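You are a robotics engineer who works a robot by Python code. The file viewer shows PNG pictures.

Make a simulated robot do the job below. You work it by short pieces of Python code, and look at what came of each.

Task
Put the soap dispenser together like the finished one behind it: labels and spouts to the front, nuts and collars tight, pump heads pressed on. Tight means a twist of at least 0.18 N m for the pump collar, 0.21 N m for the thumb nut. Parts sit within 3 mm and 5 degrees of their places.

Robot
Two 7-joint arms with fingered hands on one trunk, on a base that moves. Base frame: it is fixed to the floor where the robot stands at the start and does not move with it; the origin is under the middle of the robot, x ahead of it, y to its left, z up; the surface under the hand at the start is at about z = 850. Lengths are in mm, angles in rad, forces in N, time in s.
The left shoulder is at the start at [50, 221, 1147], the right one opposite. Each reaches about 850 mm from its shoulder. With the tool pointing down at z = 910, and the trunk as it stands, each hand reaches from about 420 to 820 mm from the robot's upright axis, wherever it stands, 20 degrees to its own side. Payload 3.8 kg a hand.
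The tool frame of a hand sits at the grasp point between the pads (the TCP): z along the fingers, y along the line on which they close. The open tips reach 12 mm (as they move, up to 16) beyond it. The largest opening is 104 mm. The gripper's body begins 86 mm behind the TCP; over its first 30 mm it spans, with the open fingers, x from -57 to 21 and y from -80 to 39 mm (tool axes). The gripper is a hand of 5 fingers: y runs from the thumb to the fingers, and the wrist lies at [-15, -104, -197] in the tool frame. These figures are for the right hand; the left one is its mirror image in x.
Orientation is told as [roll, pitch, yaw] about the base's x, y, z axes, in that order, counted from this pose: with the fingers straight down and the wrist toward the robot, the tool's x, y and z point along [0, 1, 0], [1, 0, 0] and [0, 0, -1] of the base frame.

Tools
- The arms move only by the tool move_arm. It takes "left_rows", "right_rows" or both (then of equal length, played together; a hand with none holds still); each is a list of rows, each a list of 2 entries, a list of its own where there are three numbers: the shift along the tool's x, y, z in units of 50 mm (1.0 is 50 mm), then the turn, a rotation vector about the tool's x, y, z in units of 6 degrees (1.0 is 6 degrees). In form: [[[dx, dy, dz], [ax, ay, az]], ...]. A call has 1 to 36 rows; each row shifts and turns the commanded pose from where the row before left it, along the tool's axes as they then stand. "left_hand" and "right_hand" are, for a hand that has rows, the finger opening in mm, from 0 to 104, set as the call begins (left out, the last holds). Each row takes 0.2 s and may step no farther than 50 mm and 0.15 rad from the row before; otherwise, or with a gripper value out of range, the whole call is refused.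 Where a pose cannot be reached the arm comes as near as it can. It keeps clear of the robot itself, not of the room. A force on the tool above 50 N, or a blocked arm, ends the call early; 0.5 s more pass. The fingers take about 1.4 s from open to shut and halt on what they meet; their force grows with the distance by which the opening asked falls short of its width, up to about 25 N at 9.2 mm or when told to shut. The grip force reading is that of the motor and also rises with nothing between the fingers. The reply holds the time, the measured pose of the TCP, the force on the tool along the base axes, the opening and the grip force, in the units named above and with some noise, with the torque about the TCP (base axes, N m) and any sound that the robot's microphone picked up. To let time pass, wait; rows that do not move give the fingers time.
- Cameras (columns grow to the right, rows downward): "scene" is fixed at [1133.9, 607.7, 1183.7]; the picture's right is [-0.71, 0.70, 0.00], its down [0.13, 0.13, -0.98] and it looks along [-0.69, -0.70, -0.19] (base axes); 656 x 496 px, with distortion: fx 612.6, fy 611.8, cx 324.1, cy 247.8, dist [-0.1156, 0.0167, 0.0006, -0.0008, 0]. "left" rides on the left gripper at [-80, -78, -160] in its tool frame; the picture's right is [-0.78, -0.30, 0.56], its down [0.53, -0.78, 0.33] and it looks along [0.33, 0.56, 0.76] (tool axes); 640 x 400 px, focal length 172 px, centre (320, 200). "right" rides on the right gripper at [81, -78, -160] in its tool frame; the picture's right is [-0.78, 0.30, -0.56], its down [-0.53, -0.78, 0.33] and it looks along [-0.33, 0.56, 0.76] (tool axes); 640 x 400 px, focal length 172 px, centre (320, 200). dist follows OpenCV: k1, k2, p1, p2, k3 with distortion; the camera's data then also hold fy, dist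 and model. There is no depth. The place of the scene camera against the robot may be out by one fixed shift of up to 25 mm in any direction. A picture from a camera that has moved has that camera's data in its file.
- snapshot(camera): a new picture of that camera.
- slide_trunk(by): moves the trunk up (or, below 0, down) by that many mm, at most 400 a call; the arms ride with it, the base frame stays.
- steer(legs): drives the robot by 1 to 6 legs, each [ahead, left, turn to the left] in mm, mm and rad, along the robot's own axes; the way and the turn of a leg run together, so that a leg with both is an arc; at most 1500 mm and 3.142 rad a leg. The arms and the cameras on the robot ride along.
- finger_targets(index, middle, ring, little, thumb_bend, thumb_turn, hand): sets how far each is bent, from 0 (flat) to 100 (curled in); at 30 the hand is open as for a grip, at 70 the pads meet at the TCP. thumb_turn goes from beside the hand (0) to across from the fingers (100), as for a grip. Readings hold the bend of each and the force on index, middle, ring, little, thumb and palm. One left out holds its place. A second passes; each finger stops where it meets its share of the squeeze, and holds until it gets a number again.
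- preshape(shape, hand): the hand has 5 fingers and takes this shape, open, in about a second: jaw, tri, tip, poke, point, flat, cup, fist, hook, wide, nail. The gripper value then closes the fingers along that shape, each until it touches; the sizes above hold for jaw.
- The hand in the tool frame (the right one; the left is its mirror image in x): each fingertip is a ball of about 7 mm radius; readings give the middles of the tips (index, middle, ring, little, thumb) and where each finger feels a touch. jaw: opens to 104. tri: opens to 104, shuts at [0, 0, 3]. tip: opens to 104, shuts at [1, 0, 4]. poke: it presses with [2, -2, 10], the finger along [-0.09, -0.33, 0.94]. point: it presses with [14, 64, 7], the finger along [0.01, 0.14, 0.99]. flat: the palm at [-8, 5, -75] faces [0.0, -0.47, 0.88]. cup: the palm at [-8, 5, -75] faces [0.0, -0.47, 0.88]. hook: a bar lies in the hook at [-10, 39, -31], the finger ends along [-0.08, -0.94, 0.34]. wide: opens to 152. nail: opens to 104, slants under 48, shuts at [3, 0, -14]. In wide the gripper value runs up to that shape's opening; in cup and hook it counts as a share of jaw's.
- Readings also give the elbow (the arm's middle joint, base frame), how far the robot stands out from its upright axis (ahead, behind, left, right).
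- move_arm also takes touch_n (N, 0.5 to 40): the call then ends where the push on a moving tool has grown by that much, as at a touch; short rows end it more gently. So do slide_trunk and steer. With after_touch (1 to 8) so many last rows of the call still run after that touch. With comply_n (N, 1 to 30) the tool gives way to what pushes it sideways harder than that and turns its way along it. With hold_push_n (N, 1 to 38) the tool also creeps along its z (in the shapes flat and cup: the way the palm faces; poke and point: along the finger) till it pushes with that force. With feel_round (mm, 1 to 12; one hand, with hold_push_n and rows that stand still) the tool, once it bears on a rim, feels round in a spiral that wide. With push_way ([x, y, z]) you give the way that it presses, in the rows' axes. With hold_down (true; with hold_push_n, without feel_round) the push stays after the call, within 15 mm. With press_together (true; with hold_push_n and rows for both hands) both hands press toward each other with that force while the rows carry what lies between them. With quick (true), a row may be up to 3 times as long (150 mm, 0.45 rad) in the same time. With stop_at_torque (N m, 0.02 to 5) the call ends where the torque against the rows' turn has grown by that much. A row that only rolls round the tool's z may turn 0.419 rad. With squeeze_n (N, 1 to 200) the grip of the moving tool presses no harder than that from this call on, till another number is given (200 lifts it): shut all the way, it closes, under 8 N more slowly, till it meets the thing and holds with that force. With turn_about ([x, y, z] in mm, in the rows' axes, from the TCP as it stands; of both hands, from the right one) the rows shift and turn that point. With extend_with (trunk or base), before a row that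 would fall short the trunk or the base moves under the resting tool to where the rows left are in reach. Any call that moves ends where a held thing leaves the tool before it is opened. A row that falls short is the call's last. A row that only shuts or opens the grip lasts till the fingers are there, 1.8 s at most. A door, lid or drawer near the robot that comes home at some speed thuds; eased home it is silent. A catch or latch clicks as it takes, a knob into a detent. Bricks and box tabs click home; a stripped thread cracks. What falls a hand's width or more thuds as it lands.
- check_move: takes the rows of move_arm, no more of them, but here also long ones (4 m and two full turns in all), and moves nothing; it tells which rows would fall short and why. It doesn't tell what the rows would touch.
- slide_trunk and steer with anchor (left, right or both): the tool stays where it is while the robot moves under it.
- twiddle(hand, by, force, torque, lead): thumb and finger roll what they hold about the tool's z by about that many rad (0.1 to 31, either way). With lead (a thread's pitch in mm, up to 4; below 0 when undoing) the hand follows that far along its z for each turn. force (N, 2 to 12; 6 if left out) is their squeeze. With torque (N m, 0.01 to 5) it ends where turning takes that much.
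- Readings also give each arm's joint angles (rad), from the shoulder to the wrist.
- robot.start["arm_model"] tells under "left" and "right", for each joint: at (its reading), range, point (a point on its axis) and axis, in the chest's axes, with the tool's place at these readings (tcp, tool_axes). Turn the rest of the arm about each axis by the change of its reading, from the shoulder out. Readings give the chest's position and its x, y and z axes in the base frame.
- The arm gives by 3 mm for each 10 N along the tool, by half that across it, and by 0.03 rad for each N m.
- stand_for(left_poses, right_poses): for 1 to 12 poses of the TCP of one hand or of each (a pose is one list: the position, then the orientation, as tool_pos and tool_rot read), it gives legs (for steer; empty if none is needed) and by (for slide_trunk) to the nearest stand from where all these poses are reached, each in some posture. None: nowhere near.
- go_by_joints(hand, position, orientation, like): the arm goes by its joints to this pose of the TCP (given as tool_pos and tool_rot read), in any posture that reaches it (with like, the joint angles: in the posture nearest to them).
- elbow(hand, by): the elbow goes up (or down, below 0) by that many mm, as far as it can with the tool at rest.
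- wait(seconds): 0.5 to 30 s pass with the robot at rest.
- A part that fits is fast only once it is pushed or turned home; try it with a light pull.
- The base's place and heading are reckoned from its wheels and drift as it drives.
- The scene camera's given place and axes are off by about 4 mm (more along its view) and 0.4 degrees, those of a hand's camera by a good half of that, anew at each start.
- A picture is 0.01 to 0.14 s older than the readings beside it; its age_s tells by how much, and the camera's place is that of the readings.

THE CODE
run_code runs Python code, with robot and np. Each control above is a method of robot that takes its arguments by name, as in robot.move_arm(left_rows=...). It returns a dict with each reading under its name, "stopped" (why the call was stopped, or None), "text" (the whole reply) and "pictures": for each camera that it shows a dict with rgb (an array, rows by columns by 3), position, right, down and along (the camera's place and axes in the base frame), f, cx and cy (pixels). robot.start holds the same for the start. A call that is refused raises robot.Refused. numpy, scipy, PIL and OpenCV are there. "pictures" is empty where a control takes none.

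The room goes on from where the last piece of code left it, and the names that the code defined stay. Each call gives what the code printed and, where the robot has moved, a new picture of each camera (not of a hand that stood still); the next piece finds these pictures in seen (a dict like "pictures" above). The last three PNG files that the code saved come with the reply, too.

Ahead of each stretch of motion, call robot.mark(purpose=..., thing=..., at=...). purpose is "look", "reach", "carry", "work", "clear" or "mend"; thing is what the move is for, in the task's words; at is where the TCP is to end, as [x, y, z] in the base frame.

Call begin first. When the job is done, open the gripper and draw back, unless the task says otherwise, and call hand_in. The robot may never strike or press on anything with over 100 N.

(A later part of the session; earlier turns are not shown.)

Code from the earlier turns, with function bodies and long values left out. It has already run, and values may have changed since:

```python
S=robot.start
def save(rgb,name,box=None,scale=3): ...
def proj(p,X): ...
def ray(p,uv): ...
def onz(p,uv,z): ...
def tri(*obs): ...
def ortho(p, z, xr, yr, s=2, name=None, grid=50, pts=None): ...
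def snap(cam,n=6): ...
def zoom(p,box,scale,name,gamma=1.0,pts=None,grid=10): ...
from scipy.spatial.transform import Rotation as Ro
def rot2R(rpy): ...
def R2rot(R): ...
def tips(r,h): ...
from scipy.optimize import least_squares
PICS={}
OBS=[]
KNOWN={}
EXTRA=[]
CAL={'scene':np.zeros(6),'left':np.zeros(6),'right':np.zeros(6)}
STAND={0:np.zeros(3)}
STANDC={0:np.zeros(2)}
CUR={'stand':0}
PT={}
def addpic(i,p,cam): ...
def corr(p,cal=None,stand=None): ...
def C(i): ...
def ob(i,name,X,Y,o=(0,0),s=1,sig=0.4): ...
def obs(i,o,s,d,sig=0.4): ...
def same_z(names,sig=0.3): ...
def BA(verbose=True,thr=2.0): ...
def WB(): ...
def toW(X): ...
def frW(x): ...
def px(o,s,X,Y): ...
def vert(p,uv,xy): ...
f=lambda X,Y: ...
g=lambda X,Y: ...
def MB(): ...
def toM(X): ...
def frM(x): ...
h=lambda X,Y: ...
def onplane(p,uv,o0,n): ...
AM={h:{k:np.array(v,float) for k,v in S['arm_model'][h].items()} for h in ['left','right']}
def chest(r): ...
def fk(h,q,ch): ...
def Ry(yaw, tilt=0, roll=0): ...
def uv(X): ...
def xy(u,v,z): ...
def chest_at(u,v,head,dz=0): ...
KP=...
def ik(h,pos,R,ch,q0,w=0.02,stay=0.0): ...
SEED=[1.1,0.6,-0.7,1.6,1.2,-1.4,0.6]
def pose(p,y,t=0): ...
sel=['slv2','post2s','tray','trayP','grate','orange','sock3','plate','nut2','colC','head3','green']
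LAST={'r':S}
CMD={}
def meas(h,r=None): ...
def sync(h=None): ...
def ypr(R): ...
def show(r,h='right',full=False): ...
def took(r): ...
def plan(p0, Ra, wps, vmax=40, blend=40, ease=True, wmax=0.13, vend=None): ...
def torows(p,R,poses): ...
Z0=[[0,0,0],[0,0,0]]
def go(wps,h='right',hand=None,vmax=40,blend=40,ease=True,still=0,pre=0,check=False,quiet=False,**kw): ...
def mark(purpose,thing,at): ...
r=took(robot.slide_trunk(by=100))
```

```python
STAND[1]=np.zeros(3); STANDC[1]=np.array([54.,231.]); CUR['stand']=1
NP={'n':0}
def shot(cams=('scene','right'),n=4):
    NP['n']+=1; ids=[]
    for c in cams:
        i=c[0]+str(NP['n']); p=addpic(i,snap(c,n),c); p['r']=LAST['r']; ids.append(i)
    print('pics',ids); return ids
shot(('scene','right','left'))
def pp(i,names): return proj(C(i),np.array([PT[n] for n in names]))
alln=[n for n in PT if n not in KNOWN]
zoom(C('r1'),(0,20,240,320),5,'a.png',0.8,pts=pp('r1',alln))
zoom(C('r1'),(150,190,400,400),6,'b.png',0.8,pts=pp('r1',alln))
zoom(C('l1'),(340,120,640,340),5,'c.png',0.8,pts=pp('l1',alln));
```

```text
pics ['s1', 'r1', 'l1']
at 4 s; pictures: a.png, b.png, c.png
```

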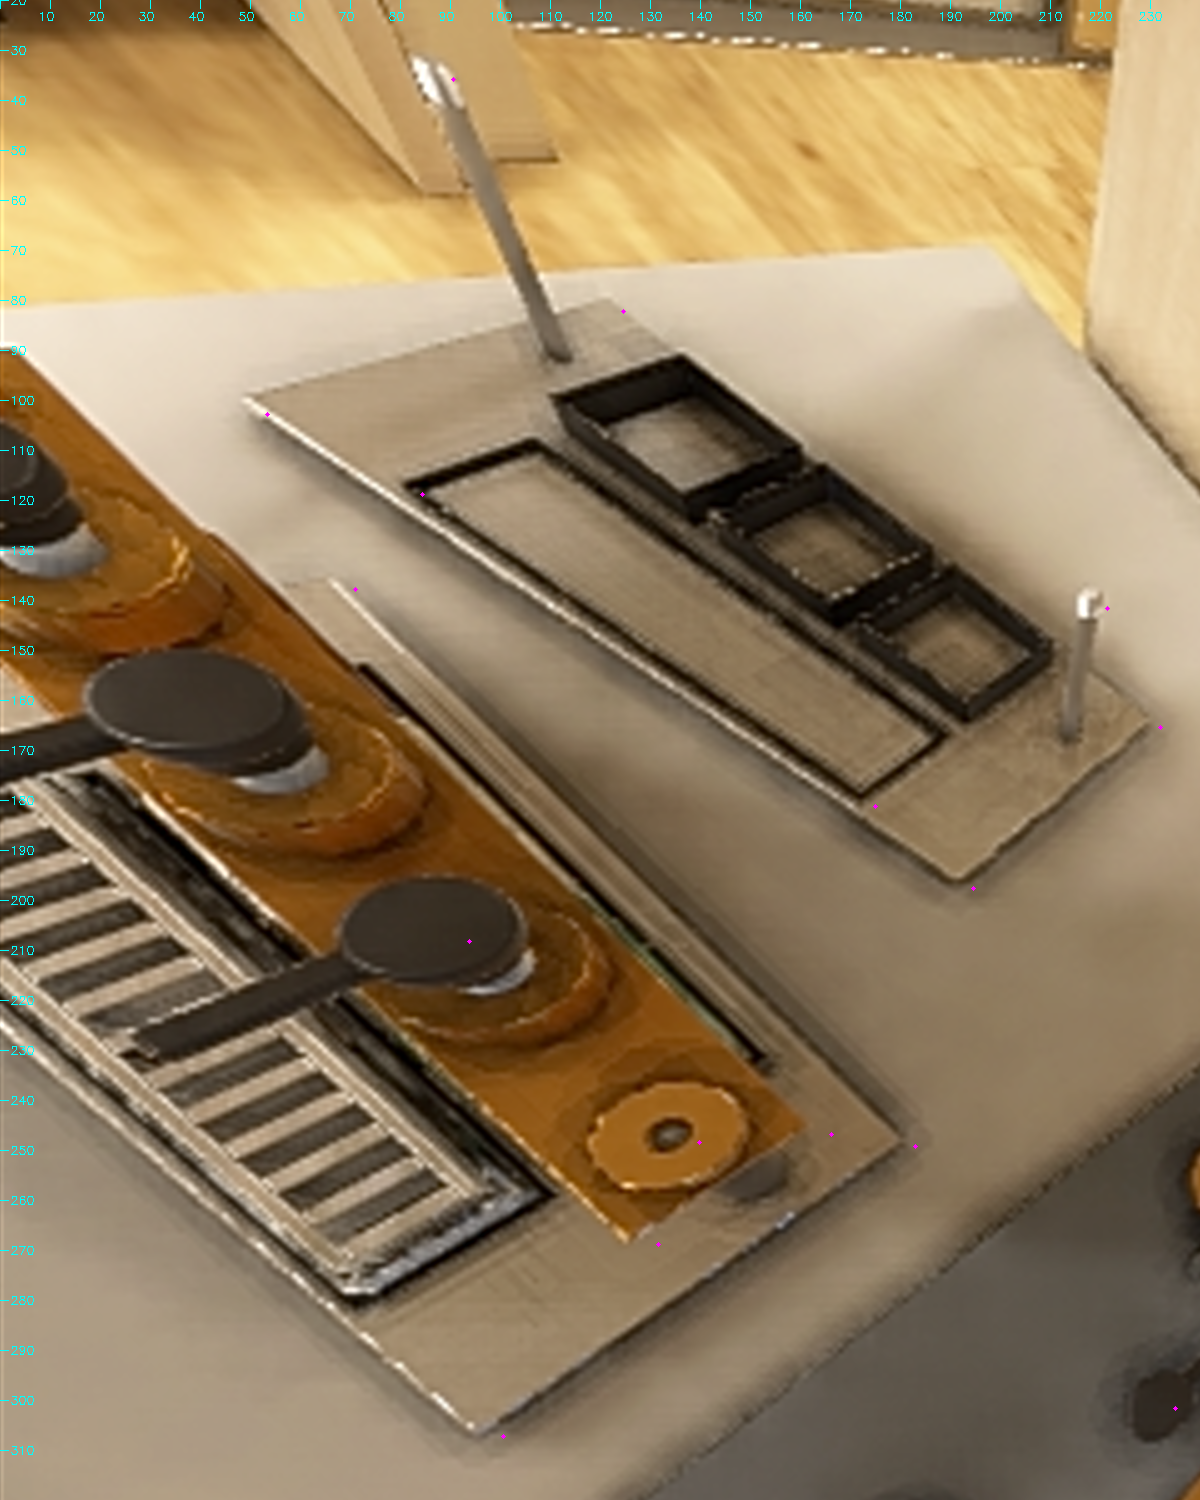

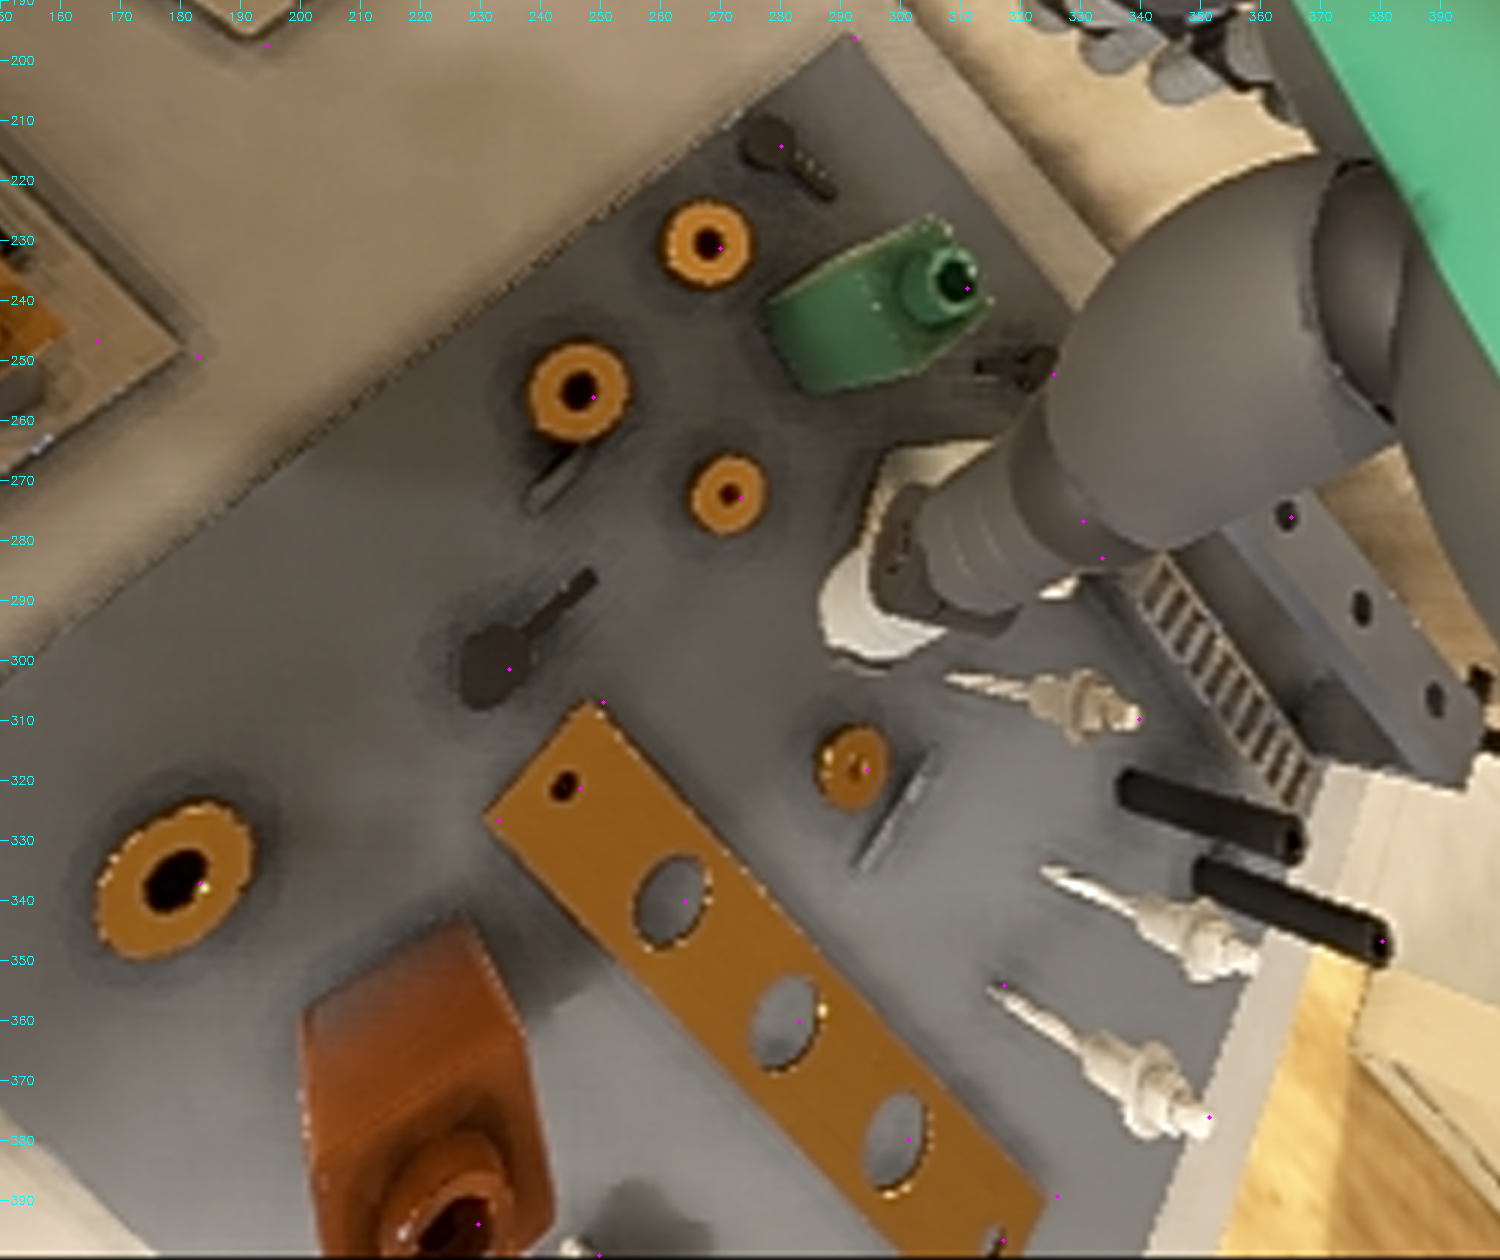

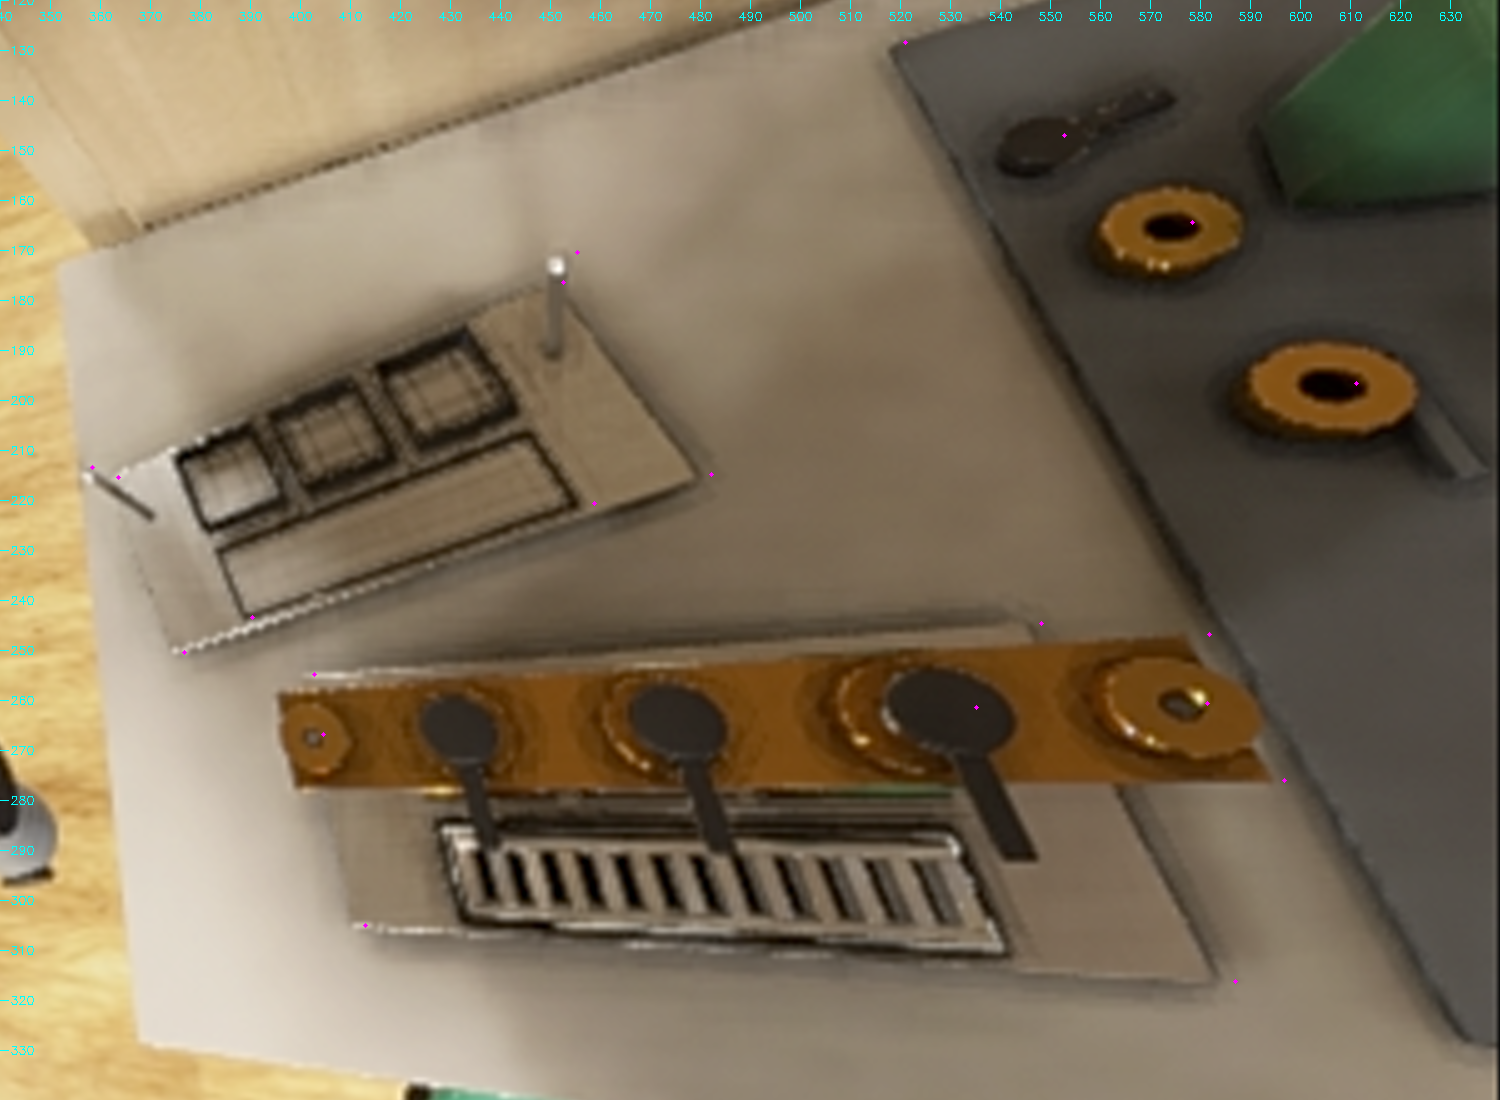

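```python
REF=1
def standT(X,k,sd=None):
    s=(sd or STAND)[k]; c0=np.r_[STANDC[k],0]
    return Ro.from_rotvec([0,0,s[2]]).apply(X-c0)+c0+np.r_[s[:2],0]
for k in list(KNOWN): KNOWN[k]=(KNOWN[k][0],1.5,0)
def BA(verbose=True,thr=2.0,only=None):
    names=sorted({o[1] for o in OBS}); cams=['scene','left','right']; st=[k for k in STAND if k!=REF]
    for n in names:
        if n not in PT:
            oo=[(C(o[0]),o[2:4]) for o in OBS if o[1]==n]
            PT[n]=np.array(KNOWN[n][0],float) if n in KNOWN else (tri(*oo)[0] if len(oo)>1 else onz(*oo[0],880))
    x0=np.r_[np.concatenate([CAL[c] for c in cams]),np.concatenate([STAND[k] for k in st]),np.concatenate([PT[n] for n in names])]
    idx={n:i for i,n in enumerate(names)}; byp={}
    for o in OBS: byp.setdefault(o[0],[]).append(o)
    byp={k:(np.array([idx[o[1]] for o in v]),np.array([o[2:4] for o in v]),np.array([o[4] for o in v]),v) for k,v in byp.items()}
    hp=[k for k in byp if k[0]!='s']
    x0=np.r_[x0,np.concatenate([PE.get(k,np.zeros(6)) for k in hp])]
    n0=18+3*len(st); n1=n0+3*len(names); X0=x0[n0:n1].copy()
    def unpack(x):
        cal={c:x[6*i:6*i+6] for i,c in enumerate(cams)}; sd={REF:np.zeros(3)}
        sd.update({k:x[18+3*i:21+3*i] for i,k in enumerate(st)})
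        return cal,sd,x[n0:n1].reshape(-1,3),dict(zip(hp,x[n1:].reshape(-1,6)))
    def f(x):
        cal,sd,X,pe=unpack(x); r=[]
        for k,(ii,uv_,sg,_) in byp.items():
            cam=PICS[k]['cam']; c2={cam:cal[cam]+pe[k]} if k in pe else cal
            r.append(((proj(corr(PICS[k],c2,sd),X[ii])-uv_)/sg[:,None]).ravel())
        r.append(cal['scene']/np.r_[[15]*3,[0.005]*3])
        for c in cams[1:]: r.append(cal[c]/np.r_[[1.5,1.5,2.5],[0.004]*3])
        for k in st: r.append(sd[k]/[10,10,0.02])
        for k in hp: r.append(pe[k]/np.r_[[0.3]*3,[0.001]*3])
        for n,(q,s,k) in KNOWN.items():
            if n in idx: r.append((X[idx[n]]-standT(np.asarray(q,float),k,sd))/s)
        P={n:X[i] for n,i in idx.items()}
        for e in EXTRA: r.append(np.asarray(e(P),float))
        r.append((x[n0:n1]-X0)/500)
        return np.concatenate(r)
    res=least_squares(f,x0,x_scale='jac',loss='soft_l1',f_scale=2.5,max_nfev=25)
    cal,sd,X,pe=unpack(res.x); CAL.update(cal); STAND.update(sd); PE.update(pe)
    for n,i in idx.items(): PT[n]=X[i].copy()
    if verbose:
        for c in cams: print(c,CAL[c][:3].round(1),np.degrees(CAL[c][3:]).round(2))
        for k in st: print('stand',k,STAND[k][:2].round(1),np.degrees(STAND[k][2]).round(2))
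        for k,(ii,uv_,sg,v) in byp.items():
            e=proj(C(k),X[ii])-uv_
            print(k,'rms',np.sqrt((e**2).mean()).round(2),[(o[1],tuple(q.round(1))) for o,q,s in zip(v,e,sg) if np.abs(q).max()>thr*s],end='; ')
        print()
    return res
PE={}
def C(i):
    p=PICS[i]; return corr(p,{p['cam']:CAL[p['cam']]+PE.get(i,0)})
obs('r1',(0,20),5,dict(post2=(426,66,0.7),post1=(1091,597,0.6),bBL=(607,298,0.6),bFL=(243,400),bBR=(1149,720),bFR=(957,883),frFL=(404,486),frFR=(862,798),mBL=(333,578,0.6),mBR=(904,1139),mFR=(479,1432),mnutR=(670,1135),mheadR=(433,931),mplBR=(805,1127),mplFR=(628,1241),
    frBL=(532,437),frBR=(947,735),s3FL=(552,398),s3BL=(680,353),s1BR=(1054,648,0.6),s3BR=(803,448,0.6)))
obs('r1',(150,190),6,dict(colA=(709,243),colB=(580,391),colC=(177,881),nutA=(730,493),nutB=(855,767),green=(956,280),matFL=(846,33),headA=(770,141),headC=(494,665),pl_h1=(565,786),pl_c1=(590,698),pl_c2=(484,815),pl_n1=(671,901),pl_n2=(786,1021),pl_n3=(897,1143),pl_c3=(1046,1199),orange=(452,1228,1.0),rack1=(1287,516),slv2=(1378,944),slv1=(1292,843),pump1=(1132,716,0.6),pump3=(1202,1121,0.6),pump2=(1250,962,0.6),pump3b=(993,988,0.7),pump2b=(1046,872,0.7),pump1b=(950,677,0.7),slv1b=(1128,788,0.7),slv2b=(1203,876,0.7),rack2=(1362,608),rack3=(1436,700)))
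obs('l1',(340,120),5,dict(post1=(556,262,0.6),post2=(86,473,0.7),bFR=(700,479),bFL=(174,651),frFR=(579,508),frFL=(245,619),frBR=(533,430),frBL=(215,551),mBR=(1024,622),mFR=(1215,981),mFL=(352,927),mnutL=(313,737),mnutR=(1181,705),mheadR=(951,711),mplBR=(1185,636),mplFR=(1273,783),matFL=(890,47),colA=(1171,227),colB=(1332,385),headA=(1044,140)))
obs('r0',(200,110),6,dict(pump2b=(448,1044,0.7),pump1b=(330,793,0.7),slv1b=(585,965,0.9)))
obs('s0',(140,210),8,dict(slv1=(478,191),slv2b=(442,532,0.7),pump2=(682,103),rack2=(97,231),rack3=(68,194)))
obs('s0',(235,330),6,dict(s3BL=(822,612,0.6),s3BR=(617,497,0.6),s1BR=(224,272,0.6)))
same_z(['frFR','frBR','frBL']);same_z(['s3BL','s3FL','s3BR','s1BR']);same_z(['pump1','pump2']);same_z(['slv1','slv2']);same_z(['pump1b','pump2b','pump3b','slv1b','slv2b'],0.7)
EXTRA.append(lambda P:np.concatenate([(P[n]-P[n+'b'])[:2]/0.7 for n in ['slv1','slv2','pump1','pump2','pump3']]))
STAND[0]=np.array([1.,5.,0.])
for n in PT: PT[n]=PT[n]+[1,5,0]
res=BA()
for n in sorted(PT): print(n,PT[n].round(1),toW(PT[n]).round(1) if n[:2] in('fr','s1','s3','bB','bF','po') else uv(PT[n]).round(0))
```

```text
scene [ -4.7   6.8 -18.2] [-0.26 -0.12  0.31]
left [-0.6  1.6 -2.1] [ 0.1  -0.1  -0.02]
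right [ 0.8 -0.3  4.2] [-0.04 -0.14  0.18]
stand 0 [-0.1  5.6] -0.01
r0 rms 0.22 []; l0 rms 0.22 []; s0 rms 0.24 []; r1 rms 0.2 []; l1 rms 0.31 []; 
bBL [741.7 298.  857.4] [ 38.6 144.5   0. ]
bBR [706.1  10.7 857.1] [  38.6 -145.    -0.3]
bFL [613.9 313.7 857.3] [-90.1 144.4  -0.1]
bFR [578.2  26.4 857.3] [ -90.3 -145.1   -0.1]
colA [ 587.  -165.7  875.3] [607.  55. 875.]
colB [ 510.3 -147.7  875.3] [529.  45. 875.]
colC [ 344.5 -113.6  875.3] [362.  17. 875.]
cream [ 524.4 -314.1  984.1] [ 602. -106.  984.]
frBL [659.2 257.8 862.7] [-38.4  94.5   5.2]
frBR [636.   70.9 862.7] [-38.5 -93.9   5.3]
frFL [613.1 262.4 862.6] [-84.7  93.4   5.2]
frFR [589.6  77.1 862.7] [-85.2 -93.4   5.2]
grate1 [ 539.2 -404.9  879.7] [ 648. -185.  880.]
green [ 582.7 -235.   984.1] [628. -11. 984.]
headA [ 643.9 -168.9  876.3] [662.  73. 876.]
headB [ 611.8 -351.2  876.3] [ 697. -109.  876.]
headC [ 418.3 -167.3  876.3] [450.  -6. 876.]
iR0 [ 515.3 -371.  1067.6] [ 614. -162. 1068.]
lL0 [ 567.9   77.7 1199.8] [ 502.  276. 1200.]
mBL [570.9 249.3 857.4] [444. 437. 857.]
mBR [472.7 -23.3 857.3] [450. 148. 857.]
mFL [449.8 293.  857.3] [315. 435. 857.]
mFR [351.5  20.6 857.4] [321. 145. 857.]
matFL [ 730.9 -182.9  854.3] [748.  91. 854.]
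mheadR [ 462.8   64.1 1021.8] [ 409.  226. 1022.]
mnutL [528.2 244.4 984.6] [406. 417. 985.]
mnutR [442.9   8.6 984.6] [410. 167. 985.]
mplBR [457.6 -12.6 969.1] [432. 152. 969.]
mplFR [417.3   2.3 969.7] [389. 152. 970.]
nutA [ 499.1 -222.7  872.4] [546. -29. 872.]
nutB [ 426.1 -319.3  872.5] [ 512. -146.  872.]
orange [ 321.6 -196.4  984.1] [371. -68. 984.]
pl_c1 [ 417.8 -207.9  862.2] [464. -45. 862.]
pl_c2 [ 376.5 -191.3  862.2] [420. -44. 862.]
pl_c3 [ 313.7 -468.8  862.2] [ 461. -325.  862.]
pl_c4 [ 273.2 -451.9  862.2] [ 417. -324.  862.]
pl_h1 [ 391.5 -213.5  862.3] [442. -59. 862.]
pl_h2 [ 299.  -446.5  862.3] [ 439. -310.  862.]
pl_n1 [ 369.4 -268.5  862.3] [ 441. -118.  862.]
pl_n2 [ 345.3 -329.9  862.3] [ 440. -184.  862.]
pl_n3 [ 320.4 -391.7  862.3] [ 439. -251.  862.]
post1 [670.4  35.  980.3] [   0.1 -125.3  122.8]
post2 [700.9 283.6 980.2] [ -0.1 125.3 122.8]
pump1 [ 470.4 -358.7  985.7] [ 568. -166.  986.]
pump1b [ 470.2 -358.8  858.6] [ 567. -167.  859.]
pump2 [ 414.6 -434.   985.8] [ 542. -257.  986.]
pump2b [ 414.4 -434.   858.6] [ 542. -257.  859.]
pump3 [ 371.5 -420.6  985.7] [ 497. -260.  986.]
pump3b [ 371.4 -420.8  858.7] [ 497. -260.  859.]
rL0 [ 571.7   62.2 1180.2] [ 511.  263. 1180.]
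rack1 [ 573.7 -443.7  961.8] [ 694. -209.  962.]
rack2 [ 551.7 -499.3  962.2] [ 694. -269.  962.]
rack3 [ 529.5 -555.4  962.3] [ 693. -329.  962.]
s1BR [700.4  62.4 880.2] [ 26.6 -94.4  22.8]
s3BL [724.3 248.7 880.4] [27.4 93.5 22.9]
s3BR [717.6 193.2 880.4] [27.5 37.5 22.9]
s3FL [670.8 254.7 880.4] [-26.5  92.8  22.9]
slv1 [ 454.4 -471.9  962.9] [ 593. -278.  963.]
slv1b [ 454.6 -471.8  858.5] [ 593. -278.  859.]
slv2 [ 432.9 -527.4  962.8] [ 593. -337.  963.]
slv2b [ 433.1 -527.7  858.5] [ 593. -338.  858.]
tL0 [ 451.3   34.8 1179. ] [ 409.  194. 1179.]
tR0 [ 398.3 -376.4 1068.7] [ 507. -209. 1069.]
tray1 [ 282.9 -279.3  874.4] [ 364. -160.  874.]
at 4 s; pictures: none, as the robot has not moved
```

```python
def go2(wl,wr,hl=None,hr=None,vmax=45,check=False):
    pl=plan(*CMD['left'],wl,vmax); pr=plan(*CMD['right'],wr,vmax)
    a=torows(*CMD['left'],pl); b=torows(*CMD['right'],pr); n=max(len(a),len(b)); a+=[Z0]*(n-len(a)); b+=[Z0]*(n-len(b))
    if check: print(n,robot.check_move(left_rows=a,right_rows=b)['text']); return
    kw={}
    if hl is not None: kw['left_hand']=hl
    if hr is not None: kw['right_hand']=hr
    r=took(robot.move_arm(left_rows=a,right_rows=b,**kw))
    CMD['left']=pl[-1];CMD['right']=pr[-1]
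    if r['stopped']: sync()
    show(r,'left');show(r,'right',True); return r
wl=[([600,440,1130],Ry(-45)),([660,475,910],Ry(-85))]; wr=[([433,-527,1025],Ry(-12))]
go2(wl,wr,check=True)
```

```text
14 every row is in reach
left fingertips at the last pose, as now bent (base frame): [[662.0, 415.0, 910.0], [679.0, 416.0, 909.0], [696.0, 416.0, 913.0], [710.0, 420.0, 932.0], [658.0, 532.0, 911.0]]
right fingertips at the last pose, as now bent (base frame): [[490.0, -533.0, 1024.0], [488.0, -550.0, 1023.0], [484.0, -567.0, 1027.0], [479.0, -581.0, 1046.0], [375.0, -515.0, 1025.0]]
at 4 s; pictures: scene
```

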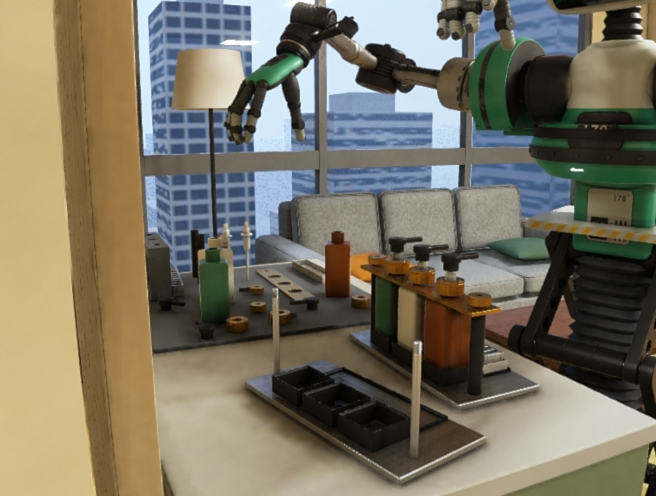

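```python
mark('reach','spacer sleeve',[433,-527,1025])
r=took(robot.preshape(shape='tri',hand='right')); show(r,'right',True)
r=go2(wl,wr,hr=40)
shot(('scene','right','left'))
```

```text
t=5.0 right pos [ 512.5 -153.8 1170.1] yaw/tilt/roll [ 0.06 -0.23 -0.17] F [0.6, -0.5, 0.2] T [0.01, -0.01, 0.0] open 102.2 grip 0.1 ff [0.0, 0.1, 0.0, 0.0, 0.0, 0.0] elbow [104.6, -280.8, 1312.0] stopped=None
    tips [[8.7, 58.2, 2.9], [-9.4, 58.8, 4.1], [-25.2, -7.4, -52.9], [-35.9, -9.4, -56.3], [-0.3, -58.9, 2.0]] q [0.143, 1.744, 0.15, 1.983, 1.545, -1.138, 0.476] bend [31.0, 30.0, 94.0, 92.0, 30.0, 97.0] chest [39.1, 227.5, 1253.3]
t=8.4 left pos [662.6 474.1 912.1] yaw/tilt/roll [-85.08  -0.11   0.34] F [0.7, 0.1, -0.3] T [-0.02, 0.02, 0.03] open 103.7 grip 0.1 ff [0.0, 0.0, 0.0, 0.1, 0.0, 0.0] elbow [345.3, 537.7, 1162.5] stopped=None
    {"left joints allow a turn about the tool's z of": [0.0, -3.316], "right joints allow a turn about the tool's z of": [2.094, -0.175]}
t=8.4 right pos [ 434.1 -528.4 1026.7] yaw/tilt/roll [-11.86   0.06  -0.23] F [0.3, 0.6, 0.8] T [-0.04, 0.03, 0.01] open 39.8 grip 0.1 ff [0.2, 0.0, 0.0, 0.0, 0.1, 0.0] elbow [121.8, -271.8, 1170.3] stopped=None
    {"left joints allow a turn about the tool's z of": [0.0, -3.316], "right joints allow a turn about the tool's z of": [2.094, -0.175]}
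    tips [[8.4, 26.7, 4.5], [-9.2, 27.0, 3.9], [-24.6, -6.8, -55.1], [-36.4, -8.0, -62.5], [0.3, -28.4, 3.2]] q [0.22, 1.218, 0.447, 0.904, 1.251, -1.258, -0.609] bend [55.0, 55.0, 95.0, 96.0, 54.0, 100.0] chest [39.1, 227.3, 1253.7]
pics ['s2', 'r2', 'l2']
at 8 s; pictures: scene, right, left
```

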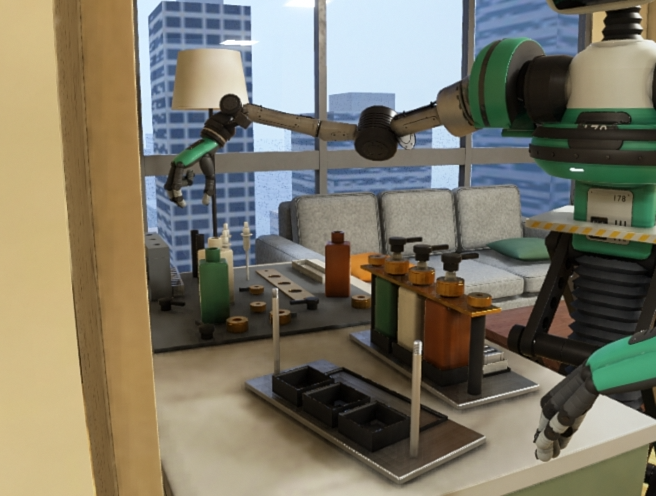

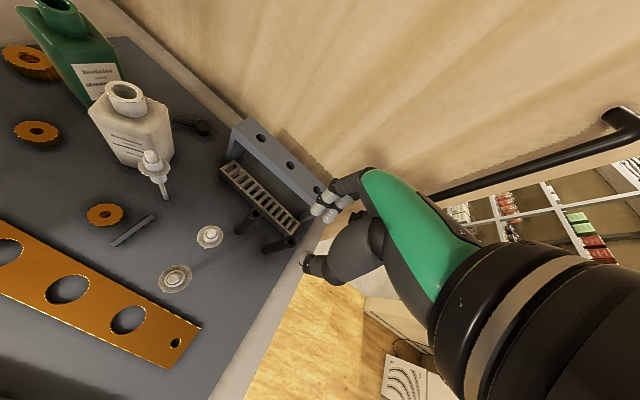

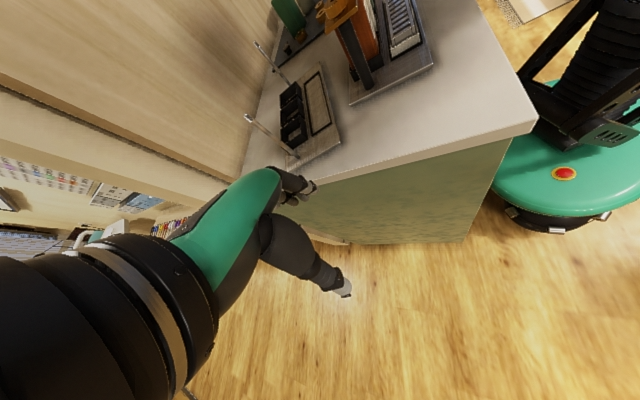

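```python
alln=[n for n in PT if n not in KNOWN]
zoom(C('r2'),(190,110,360,290),8,'a.png',0.6,pts=np.vstack([pp('r2',alln),proj(C('r2'),tips(LAST['r'],'right'))]))
zoom(C('r2'),(0,20,240,380),4,'b.png',0.8,pts=pp('r2',alln))
zoom(C('l2'),(230,0,450,180),7,'c.png',0.7,pts=pp('l2',alln));
```

```text
at 8 s; pictures: a.png, b.png, c.png
```

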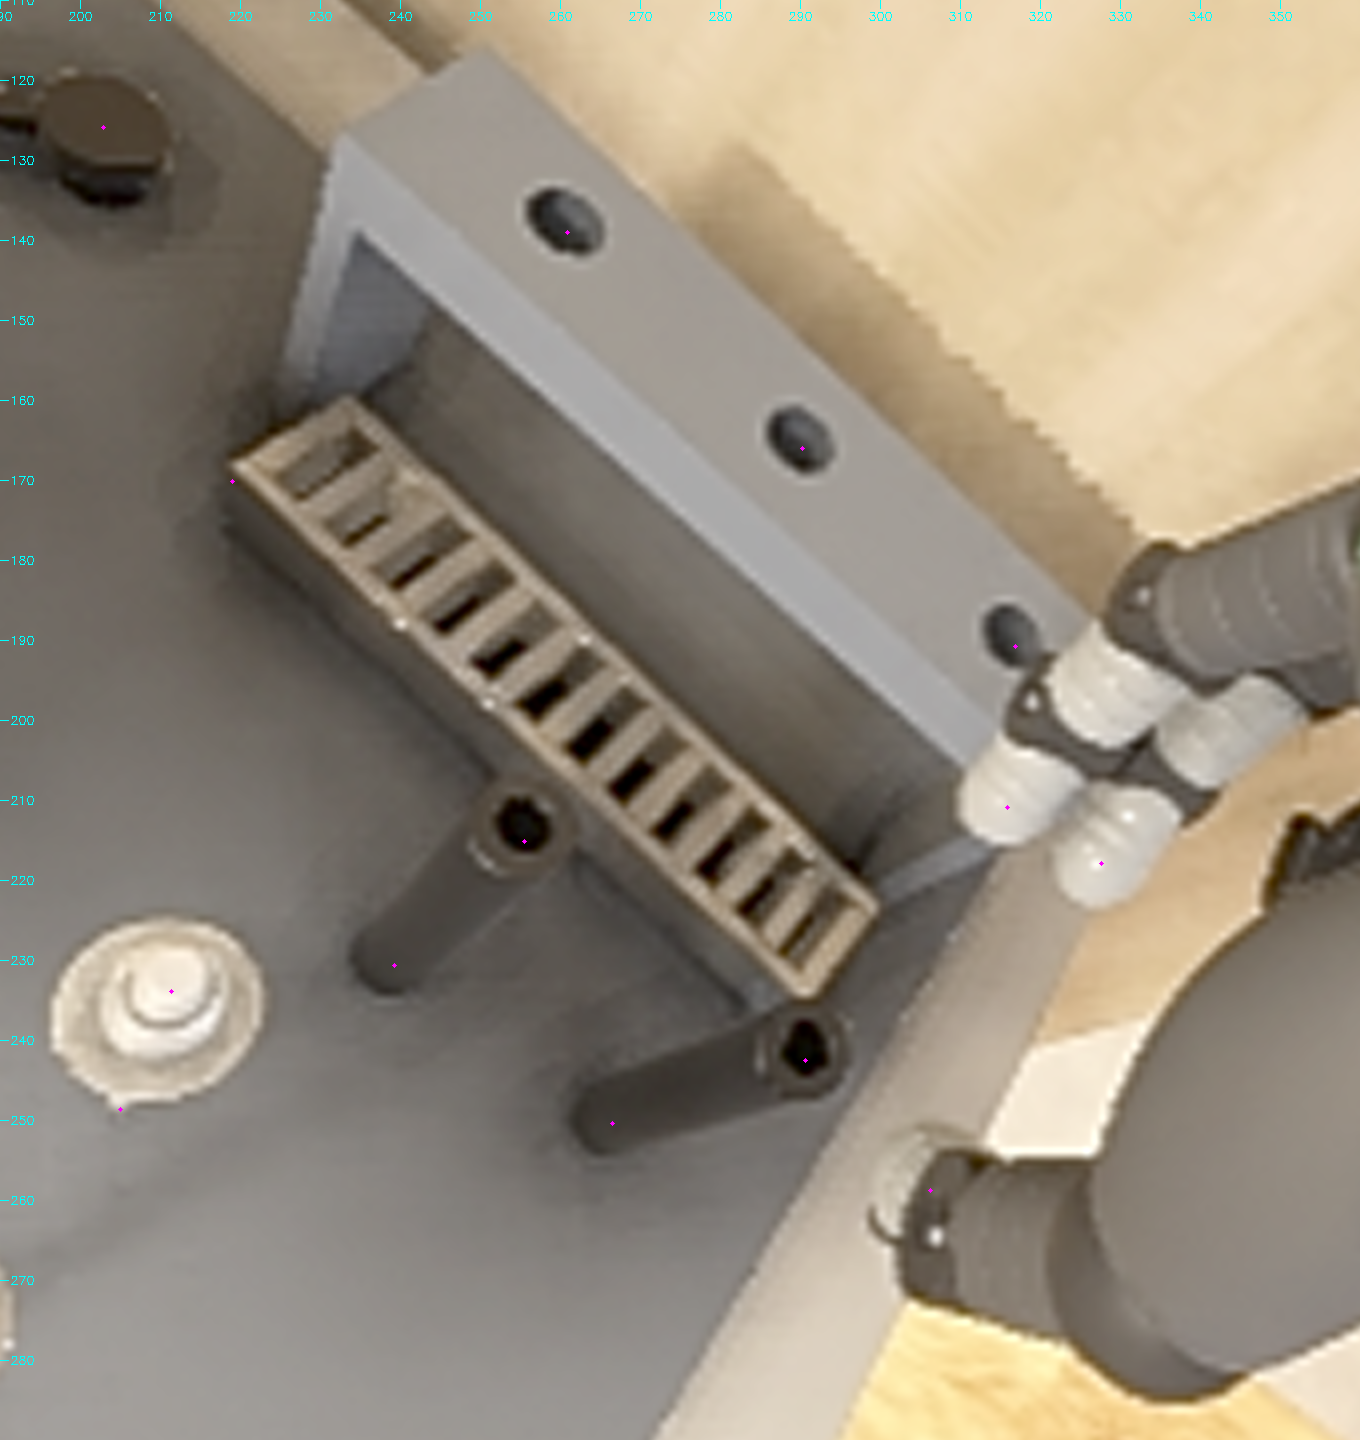

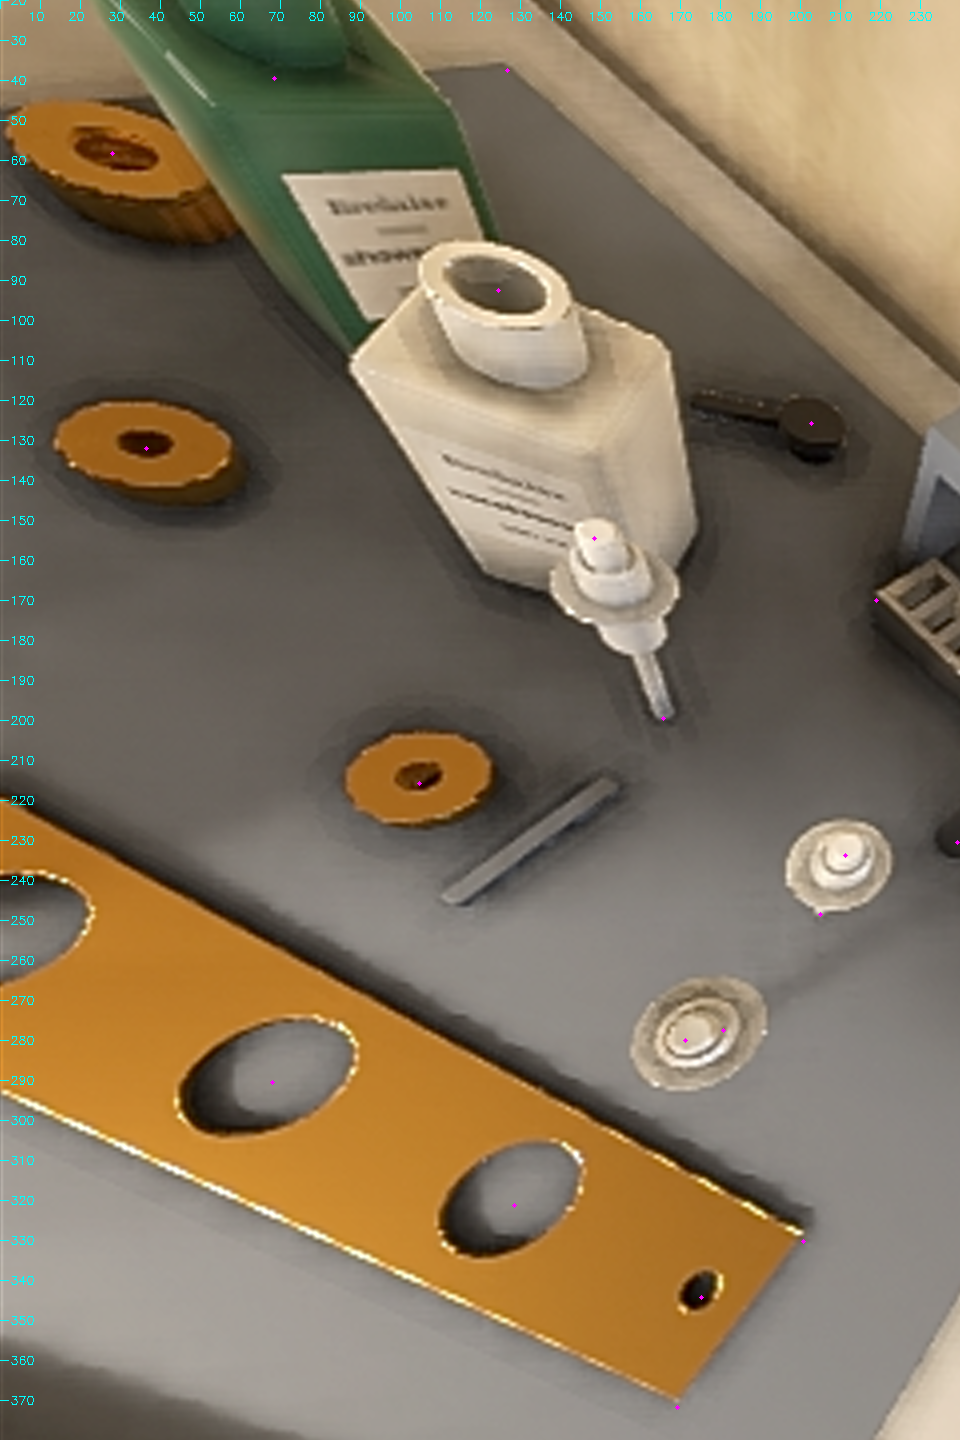

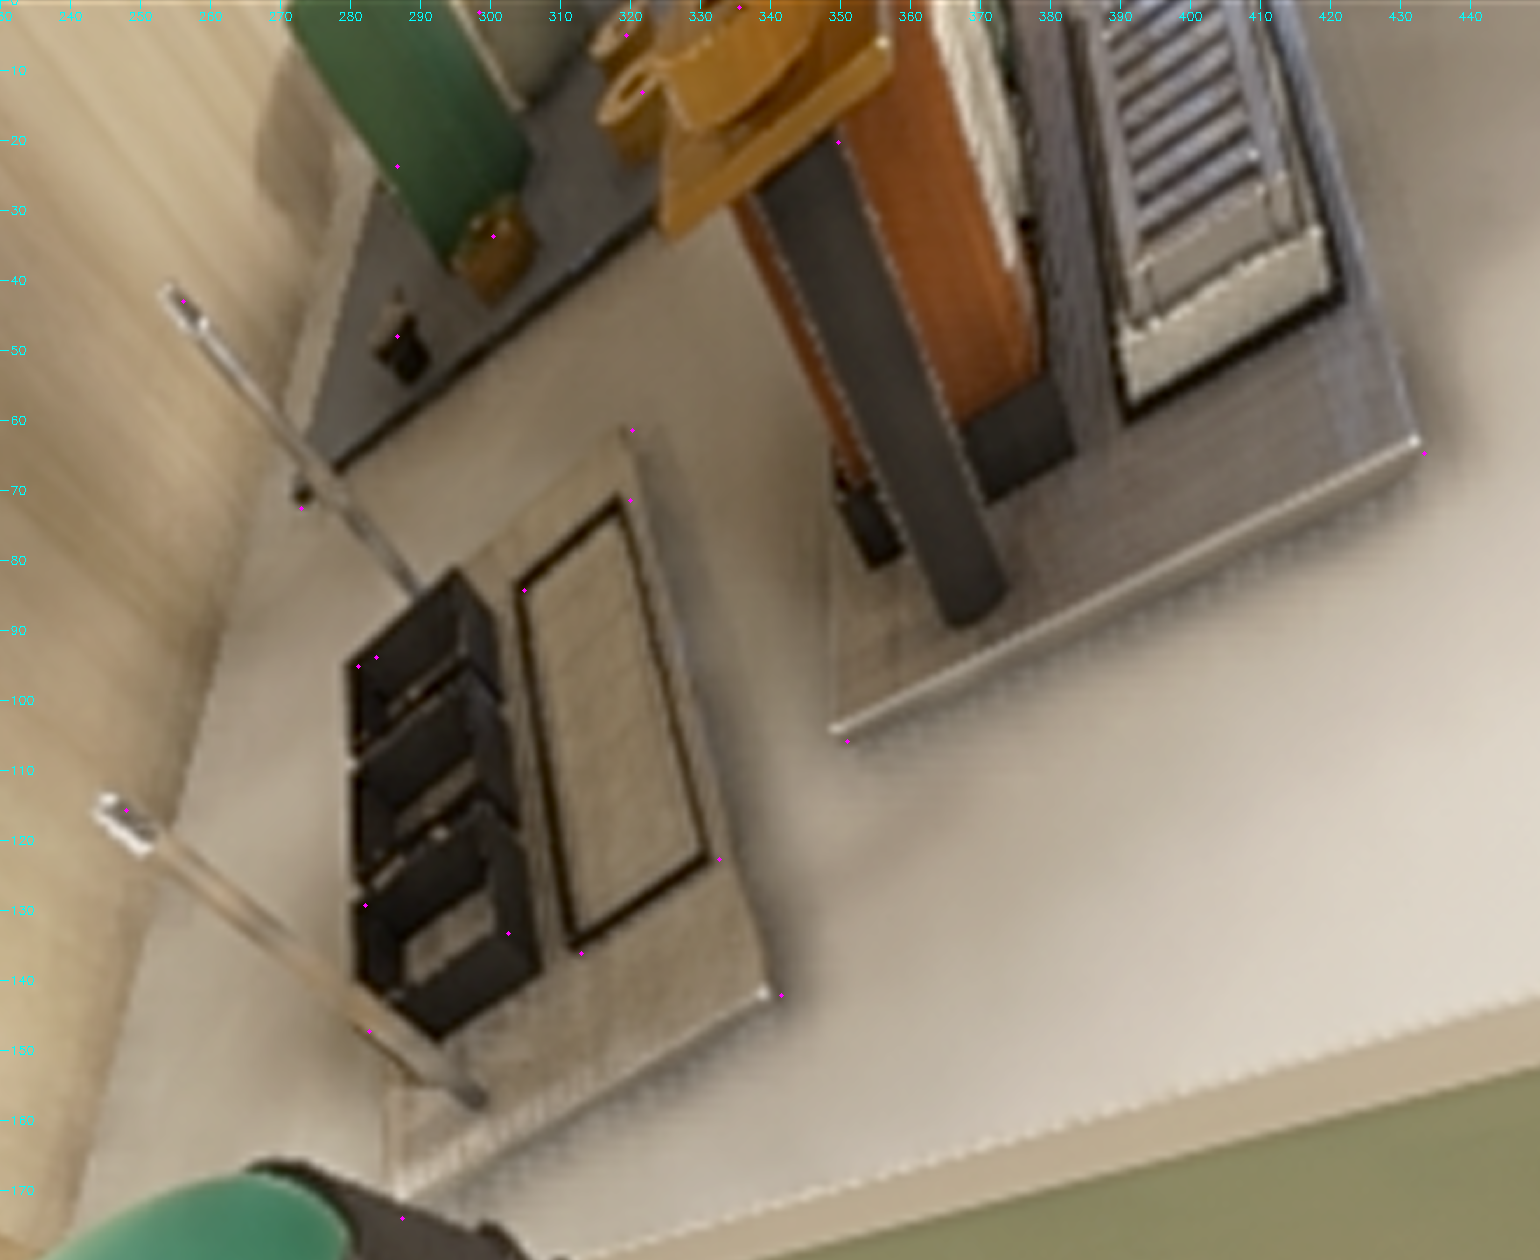

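```python
obs('r2',(190,110),8,dict(rack1=(565,221),rack2=(800,439),rack3=(1010,636),slv1=(522,826),slv2=(804,1048),slv1b=(389,958,0.6),slv2b=(606,1116,0.6),pump2=(170,978),headB=(103,120),grate1=(230,466),grate2=(350,395),grate3=(879,909),grate4=(806,1000),rackFL=(342,131,0.6)))
obs('r2',(0,20),4,dict(colA=(115,150,0.7),nutA=(146,443),nutB=(418,775),cream=(496,284),pump1=(595,533,0.6),pump1b=(664,712,0.7),pump3=(684,1034,0.6),matFL=(506,63),pl_n2=(266,1074,0.6),pl_n3=(511,1197,0.6),pl_h2=(700,1291),pl_c3=(805,1233),pl_c4=(678,1400)))
obs('l2',(230,0),7,dict(post1=(171,293,0.6),post2=(110,806,0.6),bFL=(768,993),bFR=(623,424,0.7),frFL=(711,857),frBL=(572,950),frFR=(619,494),frBR=(514,586),mBL=(832,730),mFL=(1418,441),s1BR=(346,662,0.6)))
obs('r0',(200,110),6,dict(grate2=(608,622,0.7)))
obs('s0',(140,210),8,dict(grate1=(347,597,0.8)))
same_z(['grate1','grate2','grate3','grate4']); same_z(['rack1','rack2','rack3','rackFL'])
def tipobs(i,names,o,s,d,sig=0.7):
    T=tips(PICS[i]['r'],'right')
    for k,v in d.items():
        n=f'{k}_{i[1:]}'; KNOWN[n]=(T[names.index(k)],0.5,1); ob(i,n,v[0],v[1],o,s,sig)
FN=['i','m','r','l','t']
tipobs('r2',FN,(190,110),8,dict(i=(1004,801),m=(1099,864)))
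res=BA()
for n in ['grate1','grate2','grate3','grate4','rackFL','rack1','rack3','slv1','slv2','slv1b','slv2b','pump1','pump2','pump3','post1','post2','matFL','bFL','pl_h2']: print(n,PT[n].round(1),uv(PT[n]).round(1))
ortho(C('r2'),PT['slv1'][2],(410,480),(-550,-450),10,'a.png',grid=10,pts=[PT['slv1'],PT['slv2']])
zoom(C('s2'),(155,130,255,215),10,'b.png',0.7,pts=proj(C('s2'),tips(LAST['r'],'right')));
```

```text
scene [ -4.7   6.5 -16.2] [-0.27 -0.16  0.28]
left [ 0.7  0.7 -1.2] [ 0.   -0.05  0.01]
right [1.1 0.1 5. ] [-0.01 -0.17  0.14]
stand 0 [0.5 5.9] 0.02
r0 rms 0.24 []; l0 rms 0.26 []; s0 rms 0.26 []; r1 rms 0.21 []; l1 rms 0.33 []; r2 rms 0.19 []; l2 rms 0.29 []; 
grate1 [ 540.8 -404.   881.1] [ 649.5 -183.5  881.1]
grate2 [ 569.7 -418.5  881.1] [ 681.7 -186.7  881.1]
grate3 [ 494.1 -573.   881.1] [ 666.4 -358.1  881.1]
grate4 [ 466.5 -558.9  881.1] [ 635.6 -354.8  881.1]
rackFL [ 568.4 -403.9  962.3] [ 675.2 -173.6  962.3]
rack1 [ 574.4 -442.9  962.3] [ 694.9 -207.8  962.3]
rack3 [ 530.6 -553.9  962.3] [ 693.7 -327.2  962.3]
slv1 [ 455.8 -471.1  963.3] [ 594.2 -276.6  963.3]
slv2 [ 434.2 -526.6  963.3] [ 593.9 -336.2  963.3]
slv1b [ 455.7 -470.9  858.7] [ 594.  -276.5  858.7]
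slv2b [ 434.3 -526.7  858.6] [ 594.  -336.3  858.6]
pump1 [ 471.4 -358.8  985.6] [ 568.5 -166.2  985.6]
pump2 [ 415.7 -433.9  985.6] [ 543.4 -256.2  985.6]
pump3 [ 372.4 -420.5  985.5] [ 498.2 -259.3  985.5]
post1 [670.4  34.6 980.7] [613.5 272.3 980.7]
post2 [700.9 282.7 980.6] [553.2 514.9 980.6]
matFL [ 730.7 -182.6  855.4] [747.6  91.1 855.4]
bFL [614.2 312.8 858. ] [461.4 511.9 858. ]
pl_h2 [ 300.4 -446.3  862.8] [ 440.2 -309.1  862.8]
at 8 s; pictures: a.png, b.png
```

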